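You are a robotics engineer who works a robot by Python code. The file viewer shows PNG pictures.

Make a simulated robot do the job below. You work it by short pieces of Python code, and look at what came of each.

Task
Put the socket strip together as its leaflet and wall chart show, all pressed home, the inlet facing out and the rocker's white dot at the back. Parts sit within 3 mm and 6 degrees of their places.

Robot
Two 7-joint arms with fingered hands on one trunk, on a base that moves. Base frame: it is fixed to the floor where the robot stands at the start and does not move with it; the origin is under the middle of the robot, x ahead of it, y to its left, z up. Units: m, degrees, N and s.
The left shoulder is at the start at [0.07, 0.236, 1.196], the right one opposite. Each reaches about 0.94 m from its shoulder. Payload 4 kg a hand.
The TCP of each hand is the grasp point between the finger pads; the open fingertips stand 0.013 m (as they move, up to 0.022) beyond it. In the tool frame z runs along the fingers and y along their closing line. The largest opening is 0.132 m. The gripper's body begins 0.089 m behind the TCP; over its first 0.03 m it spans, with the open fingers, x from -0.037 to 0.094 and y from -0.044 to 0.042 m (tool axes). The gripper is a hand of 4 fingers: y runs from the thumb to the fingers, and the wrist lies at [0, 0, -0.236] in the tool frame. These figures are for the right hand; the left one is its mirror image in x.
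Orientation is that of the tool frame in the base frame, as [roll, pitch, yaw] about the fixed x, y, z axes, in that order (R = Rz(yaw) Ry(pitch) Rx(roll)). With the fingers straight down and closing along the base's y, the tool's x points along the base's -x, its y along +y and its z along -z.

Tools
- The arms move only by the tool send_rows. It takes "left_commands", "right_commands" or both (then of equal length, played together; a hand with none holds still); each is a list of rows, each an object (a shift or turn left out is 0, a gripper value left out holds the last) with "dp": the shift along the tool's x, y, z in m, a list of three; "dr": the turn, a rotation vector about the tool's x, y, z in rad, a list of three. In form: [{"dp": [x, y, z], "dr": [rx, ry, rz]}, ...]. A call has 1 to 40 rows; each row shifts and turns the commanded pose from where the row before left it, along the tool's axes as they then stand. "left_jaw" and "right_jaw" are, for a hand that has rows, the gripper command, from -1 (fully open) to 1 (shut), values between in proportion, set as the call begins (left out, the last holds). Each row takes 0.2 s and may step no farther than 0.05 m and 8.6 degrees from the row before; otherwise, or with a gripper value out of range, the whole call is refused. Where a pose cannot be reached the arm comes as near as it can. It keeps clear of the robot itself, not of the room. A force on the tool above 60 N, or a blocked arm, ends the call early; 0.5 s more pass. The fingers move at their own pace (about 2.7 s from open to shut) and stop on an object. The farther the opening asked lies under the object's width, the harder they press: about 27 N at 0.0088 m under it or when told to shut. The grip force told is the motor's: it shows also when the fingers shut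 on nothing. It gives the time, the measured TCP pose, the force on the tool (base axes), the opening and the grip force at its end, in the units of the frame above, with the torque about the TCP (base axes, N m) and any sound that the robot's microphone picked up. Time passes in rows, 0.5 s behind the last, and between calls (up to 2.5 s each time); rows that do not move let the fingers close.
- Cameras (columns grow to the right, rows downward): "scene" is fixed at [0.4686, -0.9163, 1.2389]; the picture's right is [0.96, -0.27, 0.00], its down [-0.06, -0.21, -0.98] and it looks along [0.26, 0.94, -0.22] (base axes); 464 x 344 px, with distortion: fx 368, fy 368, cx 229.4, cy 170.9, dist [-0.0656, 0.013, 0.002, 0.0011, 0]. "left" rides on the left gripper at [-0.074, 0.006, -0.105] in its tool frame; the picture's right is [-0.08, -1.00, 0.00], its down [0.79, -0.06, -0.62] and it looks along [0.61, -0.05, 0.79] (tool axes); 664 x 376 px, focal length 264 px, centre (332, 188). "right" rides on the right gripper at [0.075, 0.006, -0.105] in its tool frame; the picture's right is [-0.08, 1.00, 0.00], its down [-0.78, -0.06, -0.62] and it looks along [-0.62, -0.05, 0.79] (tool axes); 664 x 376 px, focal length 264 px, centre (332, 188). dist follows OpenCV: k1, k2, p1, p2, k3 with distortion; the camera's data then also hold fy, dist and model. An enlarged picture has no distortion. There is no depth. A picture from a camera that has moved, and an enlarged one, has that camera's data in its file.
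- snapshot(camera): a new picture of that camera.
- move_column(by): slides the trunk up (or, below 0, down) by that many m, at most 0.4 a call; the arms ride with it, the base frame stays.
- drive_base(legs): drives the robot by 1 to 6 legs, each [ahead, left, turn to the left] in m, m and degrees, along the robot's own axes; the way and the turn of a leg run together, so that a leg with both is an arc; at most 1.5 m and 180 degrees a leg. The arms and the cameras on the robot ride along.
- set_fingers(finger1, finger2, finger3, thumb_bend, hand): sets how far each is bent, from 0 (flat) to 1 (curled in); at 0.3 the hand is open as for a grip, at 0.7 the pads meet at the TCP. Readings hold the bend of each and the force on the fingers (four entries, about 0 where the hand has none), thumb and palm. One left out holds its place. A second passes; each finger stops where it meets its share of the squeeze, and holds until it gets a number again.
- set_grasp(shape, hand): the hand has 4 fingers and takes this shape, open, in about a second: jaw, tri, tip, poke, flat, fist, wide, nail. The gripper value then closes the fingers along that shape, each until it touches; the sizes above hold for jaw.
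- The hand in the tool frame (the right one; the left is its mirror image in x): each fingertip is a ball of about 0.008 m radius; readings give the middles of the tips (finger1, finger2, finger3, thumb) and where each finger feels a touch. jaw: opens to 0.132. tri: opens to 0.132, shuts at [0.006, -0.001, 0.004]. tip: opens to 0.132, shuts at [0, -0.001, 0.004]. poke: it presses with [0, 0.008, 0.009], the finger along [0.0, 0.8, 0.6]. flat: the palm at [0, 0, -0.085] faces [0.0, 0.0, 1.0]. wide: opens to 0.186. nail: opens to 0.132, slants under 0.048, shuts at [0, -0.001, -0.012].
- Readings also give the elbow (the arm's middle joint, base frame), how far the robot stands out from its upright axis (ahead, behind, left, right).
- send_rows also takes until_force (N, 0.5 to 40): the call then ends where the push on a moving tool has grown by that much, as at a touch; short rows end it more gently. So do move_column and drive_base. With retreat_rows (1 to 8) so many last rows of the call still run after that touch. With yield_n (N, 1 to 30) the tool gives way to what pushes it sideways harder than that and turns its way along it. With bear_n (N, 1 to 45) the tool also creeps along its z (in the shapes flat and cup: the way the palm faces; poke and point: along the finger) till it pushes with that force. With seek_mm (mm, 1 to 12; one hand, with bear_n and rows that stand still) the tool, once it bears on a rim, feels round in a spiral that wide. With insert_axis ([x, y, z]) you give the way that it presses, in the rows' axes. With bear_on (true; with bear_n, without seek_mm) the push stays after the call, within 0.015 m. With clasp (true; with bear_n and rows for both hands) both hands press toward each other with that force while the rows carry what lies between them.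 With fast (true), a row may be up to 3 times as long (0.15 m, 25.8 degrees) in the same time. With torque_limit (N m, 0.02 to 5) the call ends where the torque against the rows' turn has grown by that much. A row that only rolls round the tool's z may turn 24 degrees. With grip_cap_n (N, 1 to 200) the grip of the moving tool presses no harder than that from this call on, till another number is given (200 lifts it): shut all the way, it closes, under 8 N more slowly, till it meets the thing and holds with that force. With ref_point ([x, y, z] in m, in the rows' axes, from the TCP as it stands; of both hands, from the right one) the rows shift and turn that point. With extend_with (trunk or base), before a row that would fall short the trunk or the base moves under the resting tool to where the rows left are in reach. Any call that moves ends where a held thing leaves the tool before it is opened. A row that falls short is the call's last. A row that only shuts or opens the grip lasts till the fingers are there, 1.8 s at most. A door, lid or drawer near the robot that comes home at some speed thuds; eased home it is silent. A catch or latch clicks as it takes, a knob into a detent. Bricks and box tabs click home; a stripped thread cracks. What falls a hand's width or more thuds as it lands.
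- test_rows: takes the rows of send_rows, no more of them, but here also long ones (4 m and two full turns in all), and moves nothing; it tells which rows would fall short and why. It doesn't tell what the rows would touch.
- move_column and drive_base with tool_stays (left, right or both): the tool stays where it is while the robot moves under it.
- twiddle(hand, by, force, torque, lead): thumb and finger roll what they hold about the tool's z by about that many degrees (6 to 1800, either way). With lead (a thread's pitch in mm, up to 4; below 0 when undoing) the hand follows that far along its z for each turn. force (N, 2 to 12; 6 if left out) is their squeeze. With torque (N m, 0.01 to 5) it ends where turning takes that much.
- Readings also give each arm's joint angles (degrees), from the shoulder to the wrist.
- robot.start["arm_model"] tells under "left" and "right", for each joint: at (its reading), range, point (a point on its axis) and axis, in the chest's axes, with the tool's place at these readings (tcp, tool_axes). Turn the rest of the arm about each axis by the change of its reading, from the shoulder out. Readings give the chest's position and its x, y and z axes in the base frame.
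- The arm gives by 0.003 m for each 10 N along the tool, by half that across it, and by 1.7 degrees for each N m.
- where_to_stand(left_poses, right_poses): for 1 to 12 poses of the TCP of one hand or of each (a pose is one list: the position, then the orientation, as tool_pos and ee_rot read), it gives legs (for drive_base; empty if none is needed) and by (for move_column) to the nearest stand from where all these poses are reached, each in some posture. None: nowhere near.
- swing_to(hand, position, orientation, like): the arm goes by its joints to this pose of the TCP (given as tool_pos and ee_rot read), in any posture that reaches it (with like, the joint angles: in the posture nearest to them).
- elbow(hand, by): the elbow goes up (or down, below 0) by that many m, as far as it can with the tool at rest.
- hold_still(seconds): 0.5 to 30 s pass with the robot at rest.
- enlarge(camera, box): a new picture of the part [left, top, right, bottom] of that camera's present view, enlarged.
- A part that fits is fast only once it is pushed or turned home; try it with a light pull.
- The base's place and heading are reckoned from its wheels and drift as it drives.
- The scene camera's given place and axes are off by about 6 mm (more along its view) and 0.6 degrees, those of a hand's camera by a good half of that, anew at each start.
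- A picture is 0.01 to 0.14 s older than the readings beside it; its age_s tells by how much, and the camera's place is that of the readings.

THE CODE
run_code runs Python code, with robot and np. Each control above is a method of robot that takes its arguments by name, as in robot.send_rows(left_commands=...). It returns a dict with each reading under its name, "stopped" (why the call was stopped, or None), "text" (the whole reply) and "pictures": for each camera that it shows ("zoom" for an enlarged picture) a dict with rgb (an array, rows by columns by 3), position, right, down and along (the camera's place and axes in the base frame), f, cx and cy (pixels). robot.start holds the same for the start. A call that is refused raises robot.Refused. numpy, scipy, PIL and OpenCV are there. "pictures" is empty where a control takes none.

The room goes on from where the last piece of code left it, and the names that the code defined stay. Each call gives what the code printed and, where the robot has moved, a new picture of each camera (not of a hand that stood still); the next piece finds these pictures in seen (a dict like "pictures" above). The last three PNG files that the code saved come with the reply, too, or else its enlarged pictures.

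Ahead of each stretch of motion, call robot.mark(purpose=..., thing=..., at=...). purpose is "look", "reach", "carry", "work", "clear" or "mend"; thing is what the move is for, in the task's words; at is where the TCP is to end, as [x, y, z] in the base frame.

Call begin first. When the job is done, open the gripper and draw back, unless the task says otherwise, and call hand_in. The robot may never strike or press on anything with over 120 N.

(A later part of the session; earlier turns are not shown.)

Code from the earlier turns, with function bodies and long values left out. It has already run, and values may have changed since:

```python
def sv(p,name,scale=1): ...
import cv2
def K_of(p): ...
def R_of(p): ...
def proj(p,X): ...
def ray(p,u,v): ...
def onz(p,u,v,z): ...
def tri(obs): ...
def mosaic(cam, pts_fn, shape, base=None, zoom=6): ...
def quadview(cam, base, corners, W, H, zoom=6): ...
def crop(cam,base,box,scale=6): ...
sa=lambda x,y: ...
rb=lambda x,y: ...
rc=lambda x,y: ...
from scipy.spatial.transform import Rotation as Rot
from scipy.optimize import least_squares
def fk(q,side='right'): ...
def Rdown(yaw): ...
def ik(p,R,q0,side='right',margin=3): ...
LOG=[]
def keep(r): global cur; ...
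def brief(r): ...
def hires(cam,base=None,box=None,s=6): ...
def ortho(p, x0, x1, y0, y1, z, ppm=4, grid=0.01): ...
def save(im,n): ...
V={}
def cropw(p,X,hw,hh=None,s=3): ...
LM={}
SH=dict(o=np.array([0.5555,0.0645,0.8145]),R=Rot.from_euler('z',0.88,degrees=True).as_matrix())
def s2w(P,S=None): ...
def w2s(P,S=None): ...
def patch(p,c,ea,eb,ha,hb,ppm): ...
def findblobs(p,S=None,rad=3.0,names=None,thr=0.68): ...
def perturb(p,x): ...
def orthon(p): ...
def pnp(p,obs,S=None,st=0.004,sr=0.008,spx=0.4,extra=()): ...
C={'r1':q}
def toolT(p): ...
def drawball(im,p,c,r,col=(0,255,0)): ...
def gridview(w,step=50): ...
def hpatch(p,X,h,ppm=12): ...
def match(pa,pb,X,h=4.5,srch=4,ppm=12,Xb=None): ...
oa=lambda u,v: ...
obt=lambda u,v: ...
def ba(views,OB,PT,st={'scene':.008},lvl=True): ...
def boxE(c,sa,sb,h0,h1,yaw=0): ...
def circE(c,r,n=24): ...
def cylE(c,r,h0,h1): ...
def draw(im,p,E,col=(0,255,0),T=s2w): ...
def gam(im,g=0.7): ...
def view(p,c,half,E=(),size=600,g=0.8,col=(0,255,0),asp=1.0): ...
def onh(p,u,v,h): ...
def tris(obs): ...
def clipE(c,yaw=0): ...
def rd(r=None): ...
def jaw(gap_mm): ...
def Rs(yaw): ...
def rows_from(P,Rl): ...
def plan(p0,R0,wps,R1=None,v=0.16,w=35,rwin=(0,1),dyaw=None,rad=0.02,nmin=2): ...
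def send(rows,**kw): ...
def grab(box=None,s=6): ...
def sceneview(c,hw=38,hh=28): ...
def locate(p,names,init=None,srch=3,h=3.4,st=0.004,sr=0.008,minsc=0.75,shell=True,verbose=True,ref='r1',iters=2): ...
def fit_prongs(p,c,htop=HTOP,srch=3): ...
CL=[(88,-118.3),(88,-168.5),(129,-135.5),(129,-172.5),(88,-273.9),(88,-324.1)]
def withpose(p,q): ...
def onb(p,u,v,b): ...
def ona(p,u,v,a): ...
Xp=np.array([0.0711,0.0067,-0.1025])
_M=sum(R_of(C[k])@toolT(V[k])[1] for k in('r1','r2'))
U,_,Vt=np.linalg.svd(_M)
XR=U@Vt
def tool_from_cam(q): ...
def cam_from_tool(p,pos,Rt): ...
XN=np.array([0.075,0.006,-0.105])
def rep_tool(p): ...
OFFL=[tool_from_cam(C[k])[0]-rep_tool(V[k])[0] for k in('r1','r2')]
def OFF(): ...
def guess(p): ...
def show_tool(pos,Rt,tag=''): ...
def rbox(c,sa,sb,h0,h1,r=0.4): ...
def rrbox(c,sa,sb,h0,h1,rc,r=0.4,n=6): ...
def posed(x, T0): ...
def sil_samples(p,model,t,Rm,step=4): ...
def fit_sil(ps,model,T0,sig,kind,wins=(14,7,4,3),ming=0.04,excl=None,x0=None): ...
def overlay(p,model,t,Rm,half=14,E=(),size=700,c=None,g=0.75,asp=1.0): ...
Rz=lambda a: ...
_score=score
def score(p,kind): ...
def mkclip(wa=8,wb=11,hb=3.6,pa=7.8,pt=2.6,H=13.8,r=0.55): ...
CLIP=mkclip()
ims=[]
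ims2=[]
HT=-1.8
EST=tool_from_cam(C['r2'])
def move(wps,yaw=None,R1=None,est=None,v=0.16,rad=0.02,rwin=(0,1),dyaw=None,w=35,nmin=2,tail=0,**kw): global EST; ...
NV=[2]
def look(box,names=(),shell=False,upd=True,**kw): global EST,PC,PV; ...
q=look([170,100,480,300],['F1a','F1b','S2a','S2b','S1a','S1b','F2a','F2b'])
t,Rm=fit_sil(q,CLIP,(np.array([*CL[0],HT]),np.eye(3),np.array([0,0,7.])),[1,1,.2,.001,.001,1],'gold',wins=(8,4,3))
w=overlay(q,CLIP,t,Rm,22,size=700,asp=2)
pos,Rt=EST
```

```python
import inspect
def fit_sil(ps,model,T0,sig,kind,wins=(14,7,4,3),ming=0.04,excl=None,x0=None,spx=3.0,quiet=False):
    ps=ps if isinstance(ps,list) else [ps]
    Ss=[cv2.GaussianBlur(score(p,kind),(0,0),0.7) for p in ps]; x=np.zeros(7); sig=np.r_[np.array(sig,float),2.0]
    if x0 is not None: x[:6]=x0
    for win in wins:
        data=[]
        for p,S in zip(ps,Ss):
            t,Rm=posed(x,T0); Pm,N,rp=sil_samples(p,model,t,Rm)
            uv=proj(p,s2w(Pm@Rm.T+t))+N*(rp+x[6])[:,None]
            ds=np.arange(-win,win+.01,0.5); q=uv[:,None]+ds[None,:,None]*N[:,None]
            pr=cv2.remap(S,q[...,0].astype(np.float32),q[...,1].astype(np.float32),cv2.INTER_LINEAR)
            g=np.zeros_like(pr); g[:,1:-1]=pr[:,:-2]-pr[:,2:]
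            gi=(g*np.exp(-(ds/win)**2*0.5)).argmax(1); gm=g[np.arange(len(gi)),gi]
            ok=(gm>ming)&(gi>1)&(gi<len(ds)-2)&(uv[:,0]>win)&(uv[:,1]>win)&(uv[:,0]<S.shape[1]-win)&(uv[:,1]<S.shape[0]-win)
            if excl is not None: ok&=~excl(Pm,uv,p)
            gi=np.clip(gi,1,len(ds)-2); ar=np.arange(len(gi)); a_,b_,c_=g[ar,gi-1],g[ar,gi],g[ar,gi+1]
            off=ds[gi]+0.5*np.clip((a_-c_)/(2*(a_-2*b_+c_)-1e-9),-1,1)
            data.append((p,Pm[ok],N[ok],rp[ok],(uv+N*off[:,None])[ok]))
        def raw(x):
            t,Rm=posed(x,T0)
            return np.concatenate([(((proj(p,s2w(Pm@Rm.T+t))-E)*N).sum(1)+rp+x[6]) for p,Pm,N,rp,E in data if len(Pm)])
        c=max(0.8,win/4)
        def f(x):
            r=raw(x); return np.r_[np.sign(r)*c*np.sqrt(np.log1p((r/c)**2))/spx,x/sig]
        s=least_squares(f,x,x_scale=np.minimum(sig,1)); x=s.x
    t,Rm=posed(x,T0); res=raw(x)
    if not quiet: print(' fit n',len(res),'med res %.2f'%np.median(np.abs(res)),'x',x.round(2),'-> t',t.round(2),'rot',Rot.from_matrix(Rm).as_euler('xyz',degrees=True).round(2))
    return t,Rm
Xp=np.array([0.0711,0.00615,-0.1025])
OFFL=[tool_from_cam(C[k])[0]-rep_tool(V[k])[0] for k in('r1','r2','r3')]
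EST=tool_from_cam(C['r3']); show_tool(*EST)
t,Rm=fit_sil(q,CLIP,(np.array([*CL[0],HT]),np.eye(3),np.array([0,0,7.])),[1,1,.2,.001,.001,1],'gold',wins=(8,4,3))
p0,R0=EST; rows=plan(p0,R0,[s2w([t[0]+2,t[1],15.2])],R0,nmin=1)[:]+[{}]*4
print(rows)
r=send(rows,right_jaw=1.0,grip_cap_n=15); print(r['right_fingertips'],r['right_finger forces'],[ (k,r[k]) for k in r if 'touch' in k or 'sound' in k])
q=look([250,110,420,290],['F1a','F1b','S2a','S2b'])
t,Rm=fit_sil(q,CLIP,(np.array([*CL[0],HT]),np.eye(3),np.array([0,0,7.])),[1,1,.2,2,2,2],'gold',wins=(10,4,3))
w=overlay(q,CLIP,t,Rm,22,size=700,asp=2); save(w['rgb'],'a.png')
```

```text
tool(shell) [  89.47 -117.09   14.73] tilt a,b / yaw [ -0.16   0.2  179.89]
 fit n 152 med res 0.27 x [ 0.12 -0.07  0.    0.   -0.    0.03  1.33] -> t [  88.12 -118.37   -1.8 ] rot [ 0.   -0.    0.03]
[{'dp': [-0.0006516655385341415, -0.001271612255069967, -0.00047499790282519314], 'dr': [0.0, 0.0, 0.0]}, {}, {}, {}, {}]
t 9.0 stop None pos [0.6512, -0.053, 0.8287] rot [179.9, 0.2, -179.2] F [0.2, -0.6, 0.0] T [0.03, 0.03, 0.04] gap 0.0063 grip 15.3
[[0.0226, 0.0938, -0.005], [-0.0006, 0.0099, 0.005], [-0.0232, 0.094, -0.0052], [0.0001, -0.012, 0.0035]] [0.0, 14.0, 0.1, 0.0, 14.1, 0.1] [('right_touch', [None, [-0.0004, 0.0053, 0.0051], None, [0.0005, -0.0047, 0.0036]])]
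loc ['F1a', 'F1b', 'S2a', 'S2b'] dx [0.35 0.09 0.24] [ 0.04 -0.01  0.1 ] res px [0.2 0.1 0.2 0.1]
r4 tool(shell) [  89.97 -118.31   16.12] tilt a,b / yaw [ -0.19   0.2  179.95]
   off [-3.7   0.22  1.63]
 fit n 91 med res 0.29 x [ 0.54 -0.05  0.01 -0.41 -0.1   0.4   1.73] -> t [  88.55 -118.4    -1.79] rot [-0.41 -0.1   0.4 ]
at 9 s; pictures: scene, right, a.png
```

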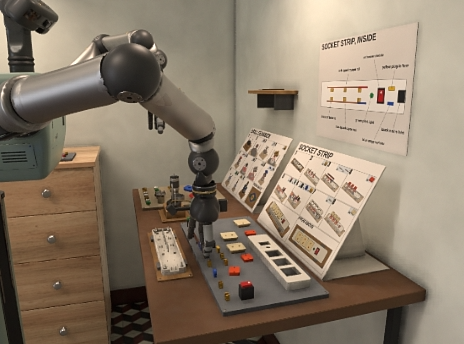

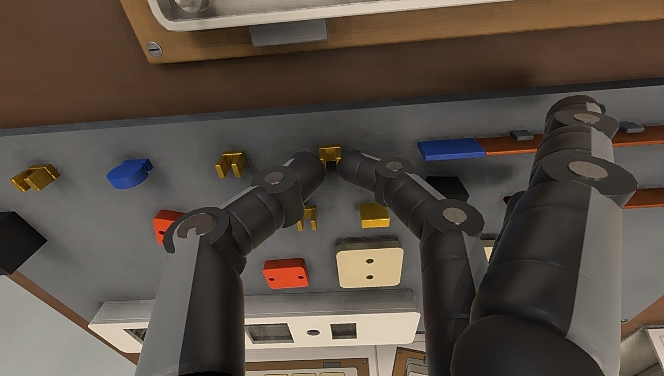

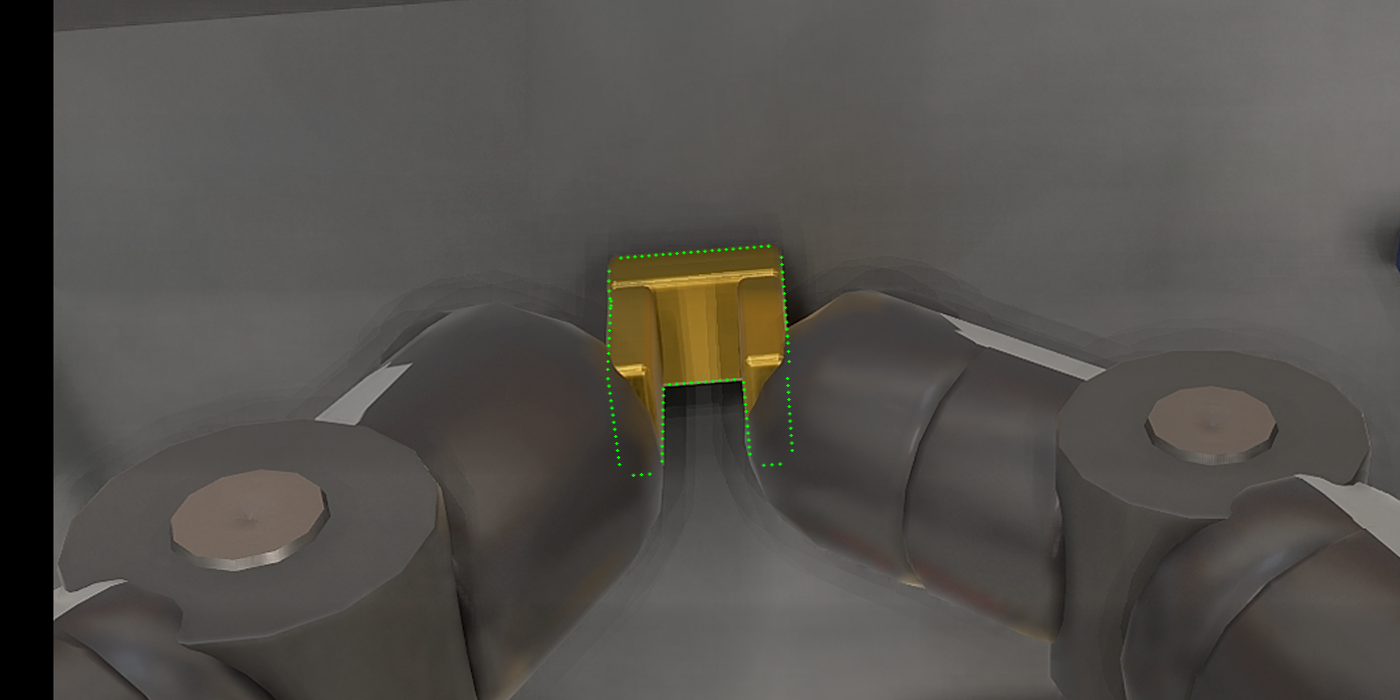

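```python
def hold_from(t,Rm,est=None):
    global HELD
    pos,Rt=est or EST; HELD=(Rt.T@(s2w(t)-pos),Rt.T@SH['R']@Rm); print('held in tool',(HELD[0]*1000).round(2),Rot.from_matrix(Rdown(180)@HELD[1]).as_euler('xyz',degrees=True).round(2))
def held_pose(est=None):
    pos,Rt=est or EST; return w2s(pos+Rt@HELD[0]),SH['R'].T@Rt@HELD[1]
def tool_for(t,Rm=np.eye(3)):
    Rt=SH['R']@Rm@HELD[1].T; return w2s(s2w(t)-Rt@HELD[0]),Rt
def tool_for_R(t,Rt): return w2s(s2w(t)-Rt@HELD[0])
hold_from(t,Rm); HELD0=HELD
goal=tool_for_R([9.5,-50,9],Rs(180)); here=w2s(EST[0]); print(goal)
robot.mark(purpose='carry',thing='brass contact clip',at=[float(x) for x in s2w(goal-[0,0,9])])
r=move([(here[0],here[1],50),(goal[0],goal[1],50),goal],180,rad=0.02)
print(r['right_fingertips'],r['right_touch'])
q=look([190,90,470,240],[],shell=True)
t0,R0_=held_pose(); t,Rm=fit_sil(q,CLIP,(t0,R0_,np.array([0,0,12.])),[.5,.5,.3,2,2,2],'gold',wins=(12,5,3))
slotE=lambda a,b,wa=1.9,wb=6.5:boxE([a,b],wa,wb,0,0)
w=overlay(q,CLIP,t,Rm,22,E=slotE(9.5,-50)+slotE(-9.5,-50),size=800,asp=2); save(w['rgb'],'a.png')
s=sceneview([9.5,-50,15]); save(overlay(s,CLIP,t,Rm,25,E=slotE(9.5,-50),size=800)['rgb'],'b.png')
```

```text
held in tool [ 1.48 -0.15 17.91] [-0.6   0.1   0.45]
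[ 10.9787 -49.8463  26.9096]
t 10.8 stop None pos [0.5704, 0.015, 0.8376] rot [179.8, -0.1, -179.1] F [0.9, -0.6, -0.2] T [-0.01, 0.02, 0.01] gap 0.0063 grip 15.7
rep tool(shell) [ 10.19 -49.7   24.79] tilt a,b / yaw [  -0.2    -0.1  -179.98]
[[0.0234, 0.0789, 0.0033], [-0.0006, 0.0099, 0.005], [-0.0229, 0.0787, 0.0028], [0.0001, -0.012, 0.0035]] [None, [-0.0007, 0.0052, 0.0045], None, [0.0005, -0.0048, 0.0045]]
loc ['cB1', 'cF1', 'cF2', 'pB', 'pF', 'rB', 'rF'] dx [-0.02  0.29  0.22] [0.07 0.12 0.11] res px [0.1 0.3 0.3 0.1 0.  0.7 0.3]
r5 tool(shell) [ 10.94 -49.5   25.23] tilt a,b / yaw [ -0.21  -0.07 179.96]
   off [-3.47 -0.36  1.78]
 fit n 98 med res 0.60 x [-0.12 -0.01 -0.02 -0.68 -0.15 -0.8   1.18] -> t [  9.34 -49.73   7.31] rot [-1.07  0.01 -0.39]
at 11 s; pictures: scene, right, a.png, b.png
```

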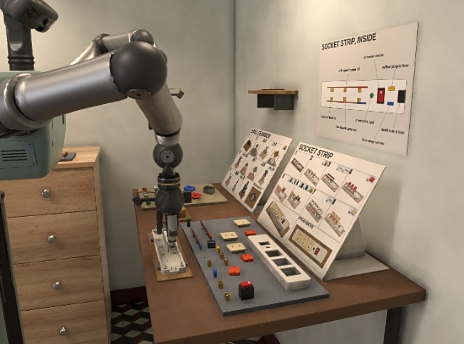

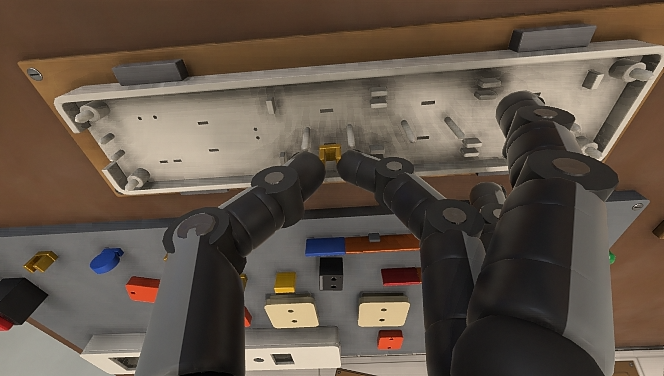

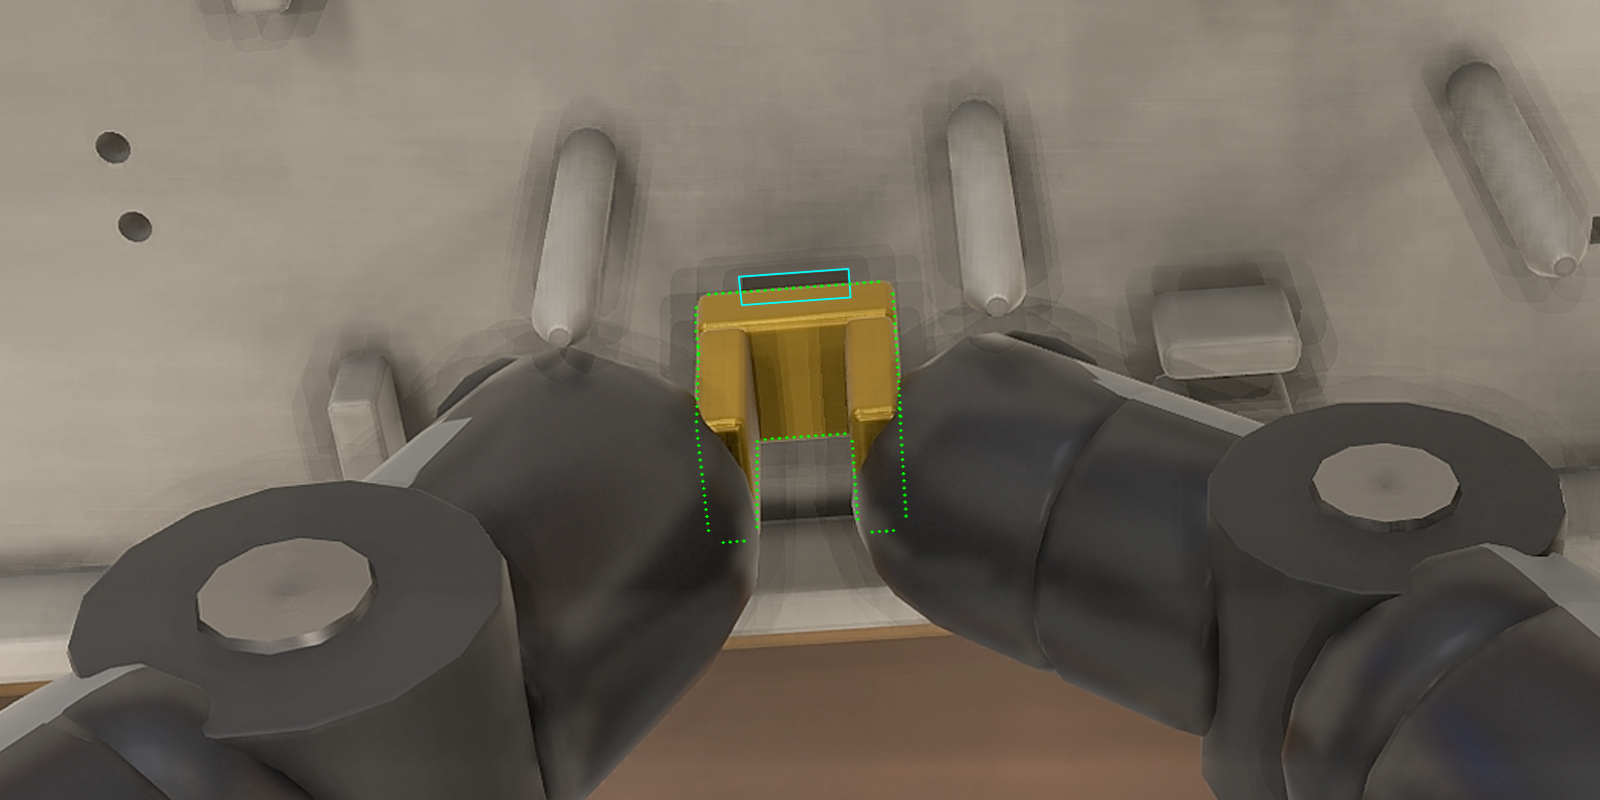

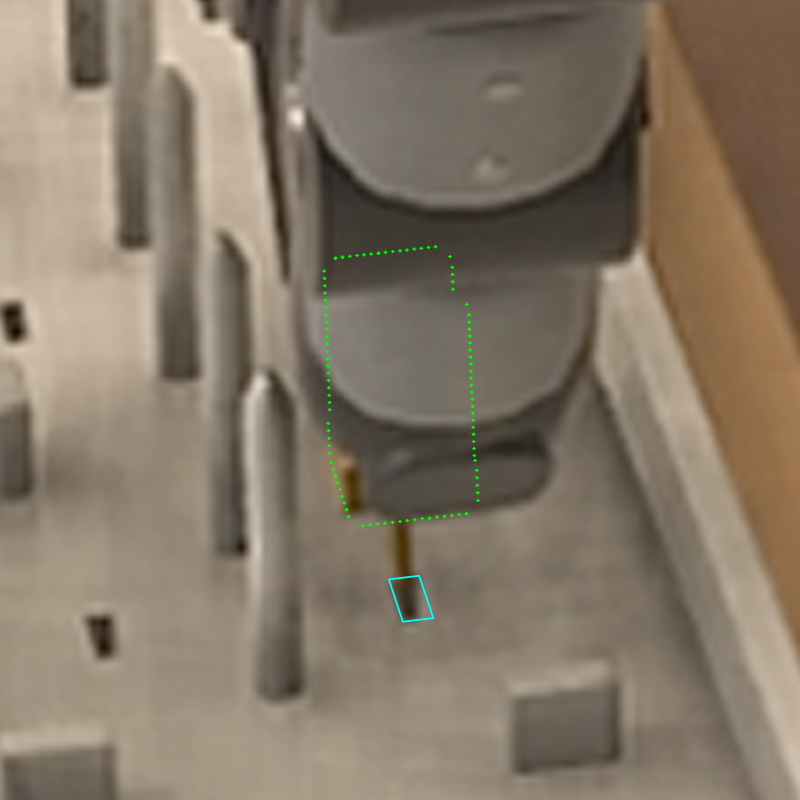

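```python
for l in LOG: print(l['time_s'],l['right_bend'],l['right_fingertips'][0],l['right_fingertips'][2],l['right_finger_gap'],l['right_grip_force'],l['right_finger forces'])
print(cur['text'])
```

```text
2.3 [0.3, 0.3, 0.3, 0.3] [0.0234, 0.0739, 0.0045] [-0.0233, 0.0747, 0.0049] 0.1317 0.1 [0.1, 0.0, 0.0, 0.0, 0.1, 0.0]
3.2 [0.04, 0.3, 0.04, 0.24] [0.0235, 0.0984, -0.0089] [-0.0223, 0.0992, -0.0088] 0.1318 0.0 [0.0, 0.0, 0.0, 0.0, 0.0, 0.0]
6.4 [0.01, 0.64, 0.01, 0.63] [0.0234, 0.1033, -0.0118] [-0.0235, 0.1028, -0.0126] 0.0234 0.0 [0.1, 0.0, 0.1, 0.0, 0.0, 0.0]
7.5 [0.01, 0.63, 0.01, 0.63] [0.0234, 0.1033, -0.0118] [-0.0235, 0.1028, -0.0126] 0.0234 0.0 [0.0, 0.0, 0.0, 0.1, 0.0, 0.0]
9.0 [0.1, 0.69, 0.1, 0.68] [0.0226, 0.0938, -0.005] [-0.0232, 0.094, -0.0052] 0.0063 15.3 [0.0, 14.0, 0.1, 0.0, 14.1, 0.1]
10.8 [0.25, 0.69, 0.25, 0.68] [0.0234, 0.0789, 0.0033] [-0.0229, 0.0787, 0.0028] 0.0063 15.7 [0.1, 14.0, 0.0, 0.0, 14.1, 0.0]
time_s: 10.8
left_tool_pos: [0.5835, 0.4205, 1.1011]
left_ee_rot: [-180.0, 0.0, 180.0]
left_contact_force: [-0.1, 0.0, -0.2]
left_ft_torque: [0.02, 0.0, 0.01]
left_finger_gap: 0.132
left_grip_force: 0.0
left_shape: jaw
left_bend: [0.3, 0.3, 0.3, 0.3]
left_finger forces: [0.0, 0.0, 0.0, 0.1, 0.0, 0.0]
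left_fingertips: [[-0.0231, 0.0738, 0.0047], [0.0002, 0.074, 0.0047], [0.0233, 0.074, 0.0053], [0.0001, -0.0759, 0.0038]]
left_joint angles: [142.0, 42.5, -115.0, 119.3, -83.4, 37.9, -109.4]
left_elbow: [0.4004, 0.6521, 1.4081]
right_tool_pos: [0.5704, 0.015, 0.8376]
right_ee_rot: [179.8, -0.1, -179.1]
right_contact_force: [0.9, -0.6, -0.2]
right_ft_torque: [-0.01, 0.02, 0.01]
right_finger_gap: 0.0063
right_grip_force: 15.7
right_shape: tip
right_bend: [0.25, 0.69, 0.25, 0.68]
right_finger forces: [0.1, 14.0, 0.0, 0.0, 14.1, 0.0]
right_fingertips: [[0.0234, 0.0789, 0.0033], [-0.0006, 0.0099, 0.005], [-0.0229, 0.0787, 0.0028], [0.0001, -0.012, 0.0035]]
right_touch: [-, [-0.0007, 0.0052, 0.0045], -, [0.0005, -0.0048, 0.0045]]
right_joint angles: [108.0, 39.2, -122.1, 124.0, -65.3, 0.4, 80.0]
right_elbow: [0.4948, -0.2329, 1.2707]
right joints allow a turn about the tool's z of: [90.0, -250.0]
trunk travel left (down, up): [-0.675, 0.265]
robot x, y, heading: [0.1505, 0.2022, 0.2]
stands out: [0.535, 0.288, 0.527, 0.514]
chest position: [0.1533, 0.2032, 1.1973]
chest axes: [[1.0, -0.0022, -0.0033], [0.0022, 1.0, 0.0], [0.0033, 0.0, 1.0]]
at 11 s; pictures: none, as the robot has not moved
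```

```python
hold_from(t,Rm)
tab=Rm@np.array([0,0,-3.])+t; print('tab',tab)
here=w2s(EST[0]); d=np.array([9.5-tab[0],-50-tab[1],0])
def descend(d,dz,step=1.5,first=1.0,**kw):
    global EST
    p0,R0=EST; h=w2s(p0); P=[p0,s2w(h+d+[0,0,-first])]
    n=int(np.ceil((dz-first)/step))
    for z in np.linspace(first,dz,n+1)[1:]: P.append(s2w(h+d+[0,0,-z]))
    r=send(rows_from(P,[R0]*len(P)),**kw)
    EST=(rd()[0]+OFF(),rd()[1]); show_tool(*EST,'rep'); 
    for k in r:
        if 'sound' in k or 'heard' in k: print(k,r[k])
    return r
r=descend(d,7.5,until_force=3); print(r['text'][:300]); print(r['right_finger forces'],r['right_touch'],r['right_bend'])
def check(model,kind,piv,box=[190,90,470,240],E=(),sig=[.5,.5,.3,2,2,2],half=22,names=(),shell=True,wins=(12,5,3),**kw):
    global t,Rm,q
    q=look(box,names,shell=shell)
    t0,R0_=held_pose(); t,Rm=fit_sil(q,model,(t0,R0_,np.array(piv,float)),sig,kind,wins=wins,**kw)
    w=overlay(q,model,t,Rm,half,E=E,size=700,asp=2); save(w['rgb'],'a.png')
check(CLIP,'gold',[0,0,12],E=slotE(9.5,-50))
```

```text
held in tool [ 1.57 -0.3  17.92] [-1.28 -0.06 -0.35]
tab [  9.3434 -49.7897   4.3057]
t 12.6 stop stopped in row 6 (right hand): the force on the tool changed by as much as was asked; the commanded pose now lies on the row's line, as far along as the tool got pos [0.5716, 0.0154, 0.8347] rot [179.8, -0.1, -179.1] F [-0.9, 0.0, 0.6] T [-0.03, -0.01, -0.02] gap 0.0063 grip 14.8
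rep tool(shell) [ 11.49 -49.38  21.91] tilt a,b / yaw [  -0.2    -0.1  -179.98]
time_s: 12.6
left_tool_pos: [0.5834, 0.4206, 1.1011]
left_ee_rot: [-180.0, 0.0, 180.0]
left_contact_force: [-0.5, -0.2, 0.3]
left_ft_torque: [0.0, 0.01, -0.01]
left_finger_gap: 0.132
left_grip_force: 0.1
left_shape: jaw
left_bend: [0.3, 0.3, 0.3, 0.3]
left_finger forces: [0.0, 0.0, 0.0, 0.0, 0.0, 0.
[0.0, 14.7, 0.0, 0.0, 14.9, 0.0] [None, [-0.0003, 0.0057, 0.0054], None, [0.0003, -0.0052, 0.0036]] [0.25, 0.69, 0.25, 0.68]
loc ['cB1', 'cF1', 'cF2', 'pB', 'pF', 'rB', 'rF'] dx [-0.6  -0.28  0.16] [0.01 0.01 0.05] res px [0.2 0.3 0.3 0.2 0.1 0.2 0.2]
r6 tool(shell) [ 11.53 -49.63  21.46] tilt a,b / yaw [ -0.2   -0.14 179.93]
   off [-4.   -0.73  1.42]
 fit n 101 med res 0.43 x [ 0.16 -0.06  0.07 -1.72 -0.78  0.3   1.39] -> t [ 10.25 -50.29   3.62] rot [-2.79 -0.7  -0.11]
at 13 s; pictures: scene, right, a.png
```

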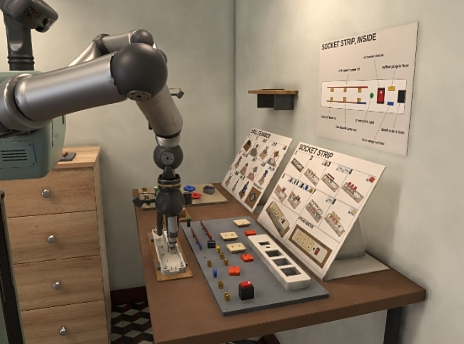

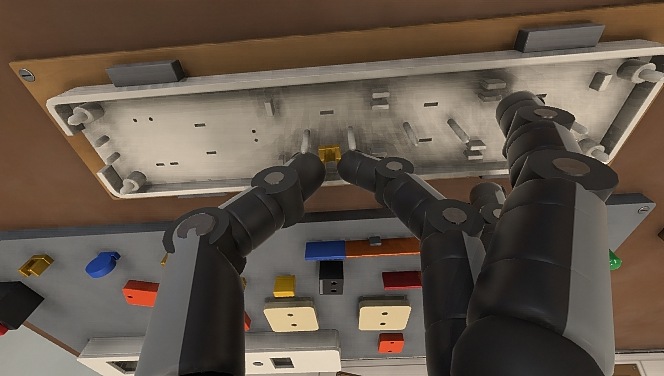

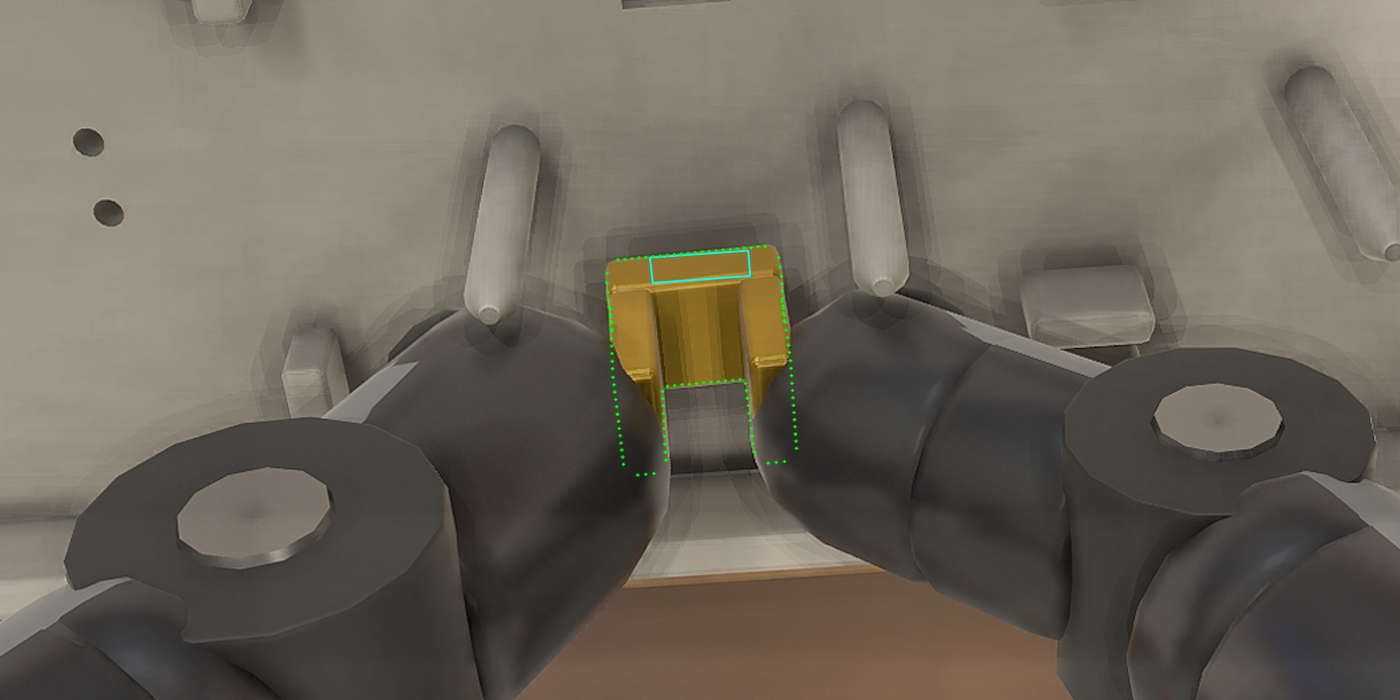

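```python
s=sceneview([9.5,-50,10]); w=view(s,[9.5,-50,3],14,E=slotE(9.5,-50)+slotE(-9.5,-50),size=800,asp=2); w2=view(s,[9.5,-50,3],14,size=800,asp=2); save(np.vstack([w['rgb'],w2['rgb']]),'b.png')
ob=findblobs(s); print({k:(onh(s,*v,0)-LM[k][:3]).round(2) for k,v in ob.items()})
```

```text
{'cB0': array([-0.19,  0.18, -0.  ]), 'cF0': array([-0.12,  0.02,  0.  ]), 'cF1': array([-0.15,  0.02,  0.  ]), 'cF2': array([-0.14,  0.02,  0.  ]), 'pB': array([-0.16, -0.1 ,  0.  ]), 'pF': array([-0.07, -0.05,  0.  ]), 'rB': array([-0.1,  0.1,  0. ]), 'rF': array([-0.12,  0.07,  0.  ]), 'f1': array([-0.1,  0.1,  0. ]), 'f2': array([-0.06,  0.08,  0.  ]), 'v1': array([-0.05, -0.07,  0.  ]), 'v2': array([-0.12, -0.18,  0.  ])}
at 13 s; pictures: b.png
```

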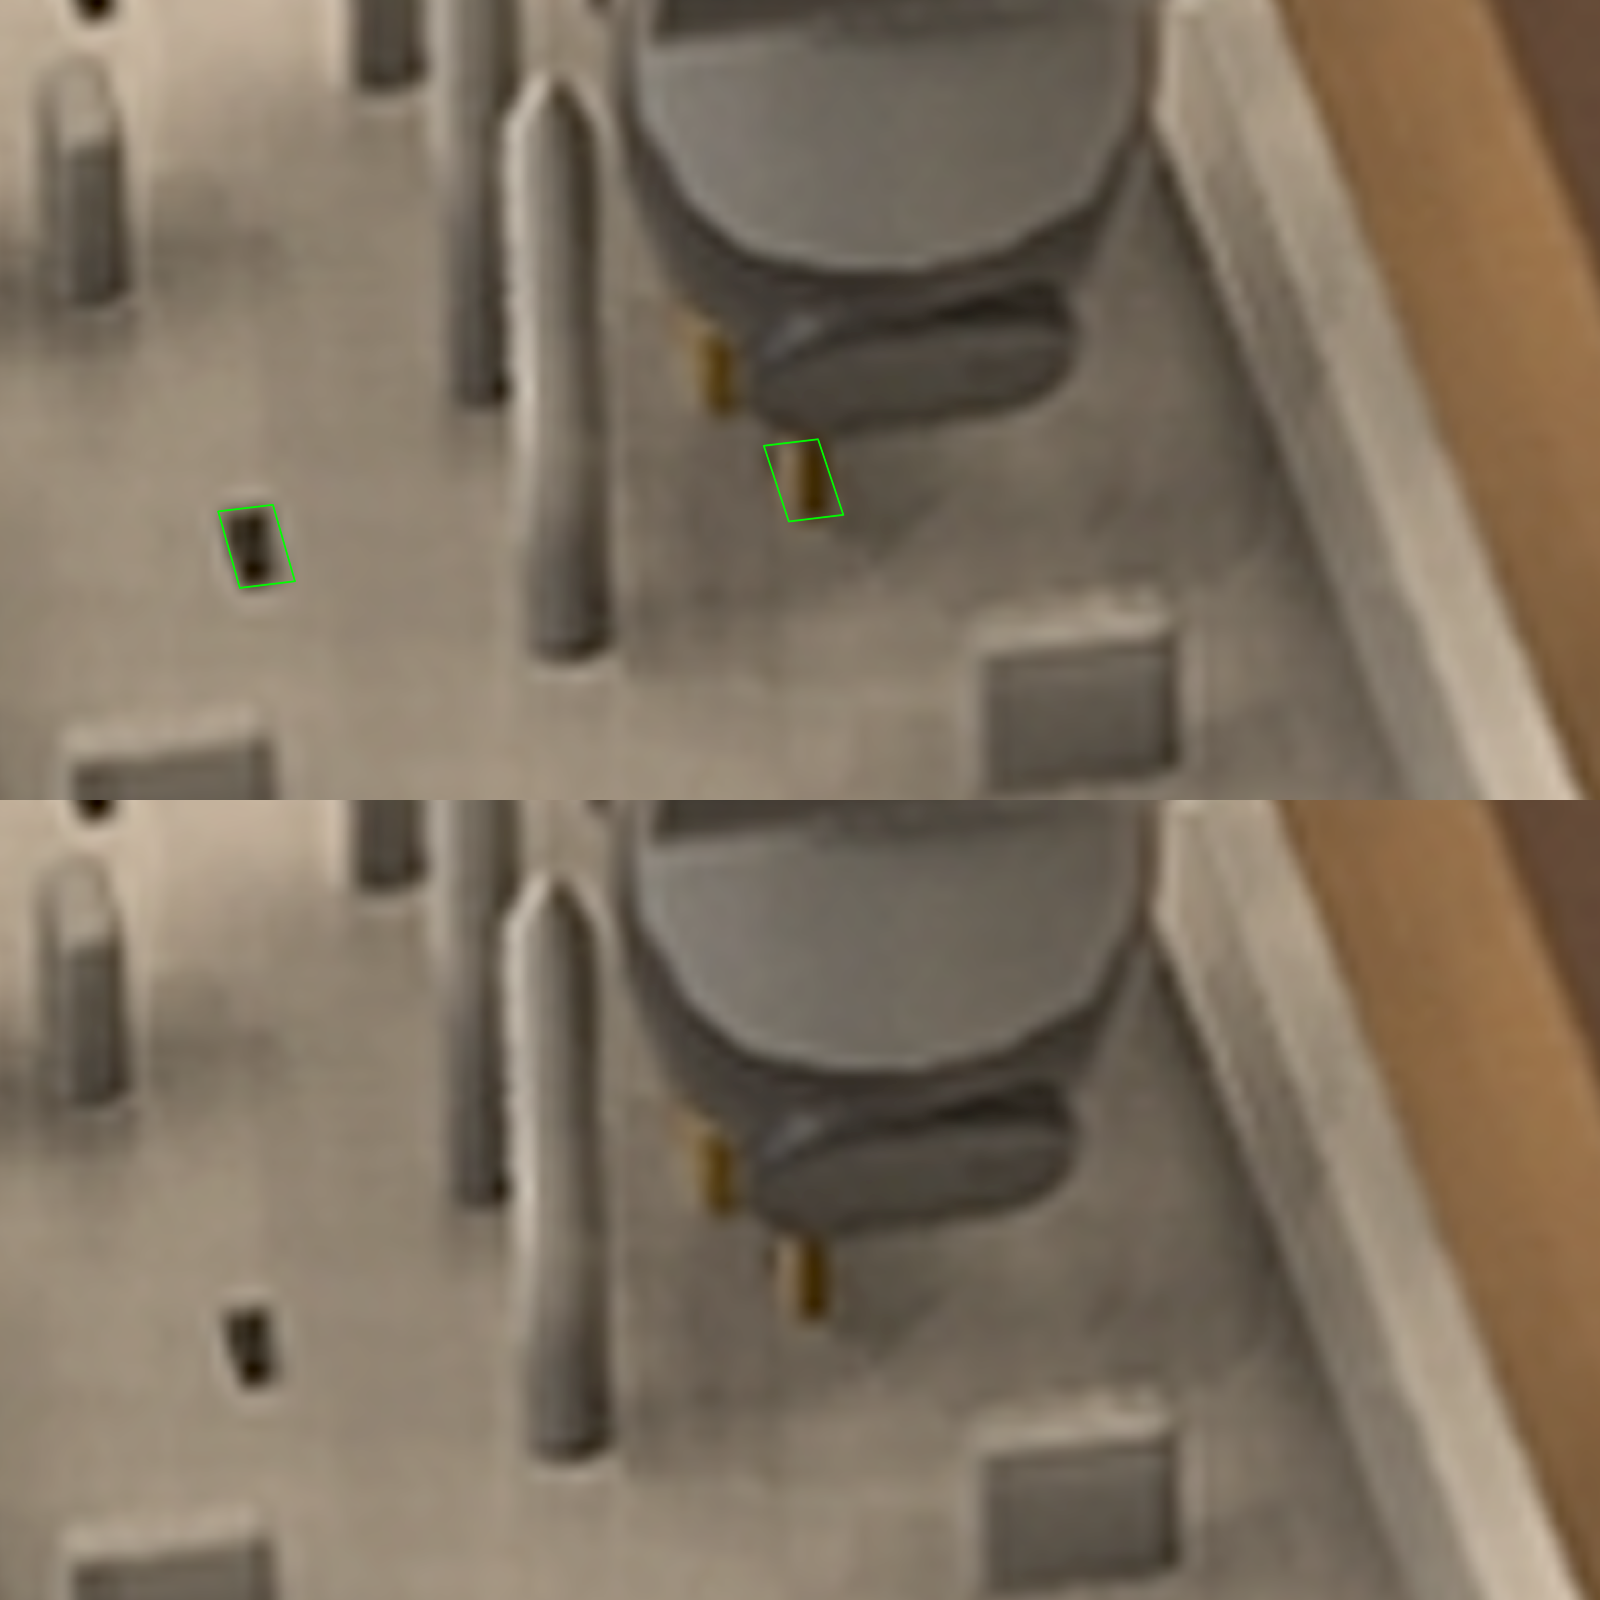

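```python
tt=t-np.array([0.55,0,0]); Rm2=Rot.from_euler('xyz',[-2.8,0,-0.1],degrees=True).as_matrix(); hold_from(tt,Rm2)
def path_part(seq,**kw):
    """seq: list of (t,Rm) poses of the held part, one row each"""
    global EST
    P=[EST[0]];Rl=[EST[1]]
    for t_,R_ in seq:
        p_,Rt=tool_for(np.array(t_,float),R_); P.append(s2w(p_)); Rl.append(Rt)
    r=send(rows_from(P,Rl),**kw); EST=(rd()[0]+OFF(),rd()[1]); show_tool(*EST,'rep')
    for k in r:
        if 'sound' in k or 'heard' in k: print(k,r[k])
    print('  fingers',r['right_finger forces'],r['right_touch'],r['right_bend'])
    return r
I3=np.eye(3); Rx=lambda a:Rot.from_euler('x',a,degrees=True).as_matrix()
robot.mark(purpose='work',thing='brass contact clip',at=[float(x) for x in s2w([11,-51,17.9])])
seq=[([9.6,-50.15,4.3],Rx(-1.4)),([9.5,-50,4.5],I3),([9.5,-50,4.3],I3)]+[([9.5,-50,h],I3) for h in(3.5,2.5,1.5,0.5,-0.5,-1.5)]
r=path_part(seq,until_force=5)
check(CLIP,'gold',[0,0,12],E=slotE(9.5,-50))
s=sceneview([9.5,-50,10]); save(view(s,[9.5,-50,3],14,size=600,asp=2)['rgb'],'b.png')
```

```text
held in tool [ 1.79 -0.72 17.84] [-3.   -0.14 -0.03]
t 15.0 stop stopped in row 9 (right hand): the force on the tool changed by as much as was asked; the commanded pose now lies on the row's line, as far along as the tool got pos [0.5724, 0.0141, 0.8336] rot [177.5, -0.3, -178.8] F [0.0, -1.1, -0.7] T [0.04, -0.03, -0.03] gap 0.0064 grip 15.4
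rep tool(shell) [ 12.25 -50.8   20.76] tilt a,b / yaw [  -2.5    -0.3  -179.68]
  fingers [0.0, 15.1, 0.1, 0.0, 15.1, 0.0] [None, [-0.0001, 0.0058, 0.004], None, [0.0003, -0.0053, 0.0042]] [0.25, 0.69, 0.25, 0.68]
loc ['cB1', 'cF1', 'cF2', 'pB', 'pF', 'rB', 'rF'] dx [-0.06 -0.07 -0.52] [0.02 0.07 0.06] res px [2.2 0.5 0.2 0.  0.1 0.2 0.3]
r7 tool(shell) [ 11.58 -50.45  20.53] tilt a,b / yaw [  -2.57   -0.34 -179.7 ]
   off [-4.22 -0.42  2.05]
 fit n 94 med res 0.34 x [ 0.23  0.03  0.09  0.17 -0.96  0.2   1.33] -> t [ 10.12 -50.31   2.78] rot [-0.27 -0.76  0.47]
at 15 s; pictures: scene, a.png, b.png
```

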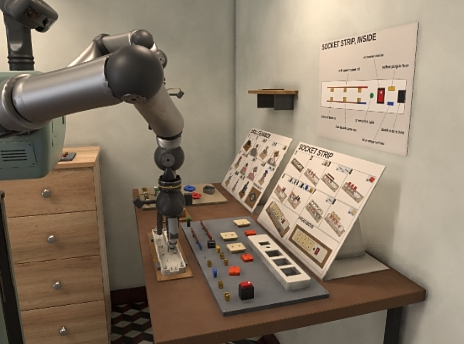

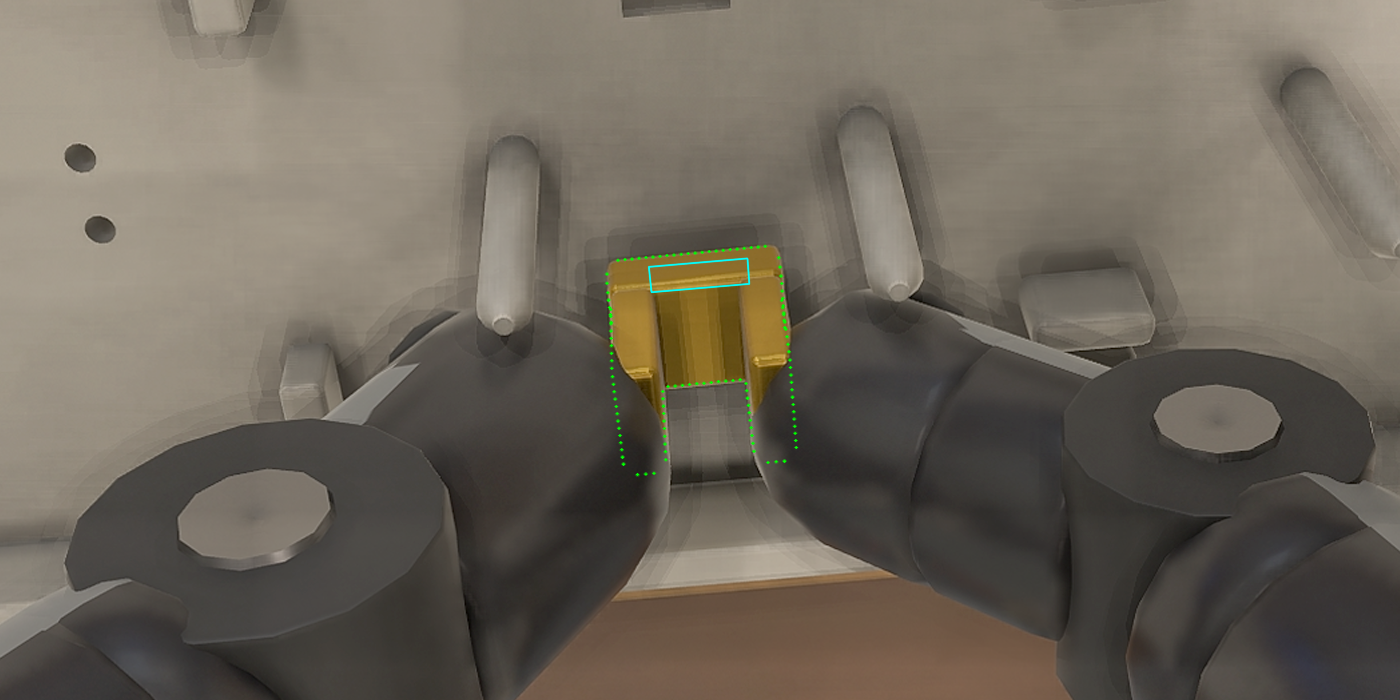

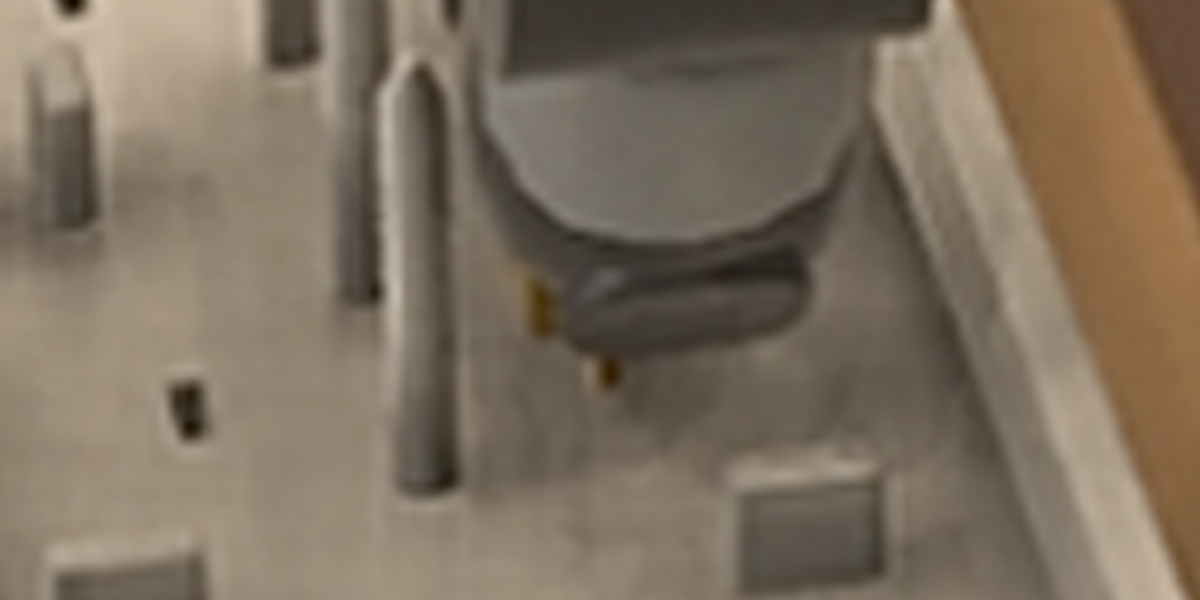

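```python
r=descend(np.array([-0.2,0.1,0]),8.5,step=1.0,until_force=14); print(r['right_finger forces'],r['right_touch']); print([l for l in r['text'].split('\n') if not l.startswith(('left_','right_'))])
check(CLIP,'gold',[0,0,12],E=slotE(9.5,-50))
s=sceneview([9.5,-50,10]); save(view(s,[9.5,-50,3],14,size=600,asp=2)['rgb'],'b.png')
```

```text
t 17.0 stop None pos [0.5731, 0.0143, 0.8293] rot [177.4, -0.1, -178.8] F [-0.2, 0.2, 6.9] T [-0.01, 0.0, -0.01] gap 0.0066 grip 14.9
rep tool(shell) [ 12.87 -50.72  16.46] tilt a,b / yaw [  -2.6    -0.1  -179.68]
heard snap
[0.1, 16.2, 0.0, 0.0, 16.3, 0.1] [None, [-0.0007, 0.0055, 0.0049], None, [0.0001, -0.0053, 0.0021]]
['time_s: 17.0', "right joints allow a turn about the tool's z of: [90.0, -250.0]", 'trunk travel left (down, up): [-0.678, 0.262]', 'robot x, y, heading: [0.1505, 0.2022, 0.2]', 'stands out: [0.534, 0.288, 0.527, 0.526]', 'chest position: [0.1526, 0.2033, 1.1989]', 'chest axes: [[1.0, -0.0021, -0.0028], [0.0021, 1.0, -0.0003], [0.0028, 0.0003, 1.0]]', 'heard: snap']
loc ['cB1', 'cF1', 'cF2', 'pB', 'pF', 'rB'] dx [-0.01 -0.3   0.35] [-0.01 -0.03  0.03] res px [3.2 0.5 0.2 0.1 0.1 0.1]
r8 tool(shell) [ 12.48 -49.86  15.43] tilt a,b / yaw [  -2.63   -0.14 -179.66]
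   off [-3.99 -0.25  1.2 ]
 fit n 103 med res 0.32 x [ 0.47  0.26  0.13 -1.33 -1.44  0.75  1.22] -> t [ 11.41 -49.79  -2.29] rot [-1.72 -1.43  1.07]
at 17 s; pictures: scene, right, a.png, b.png
```

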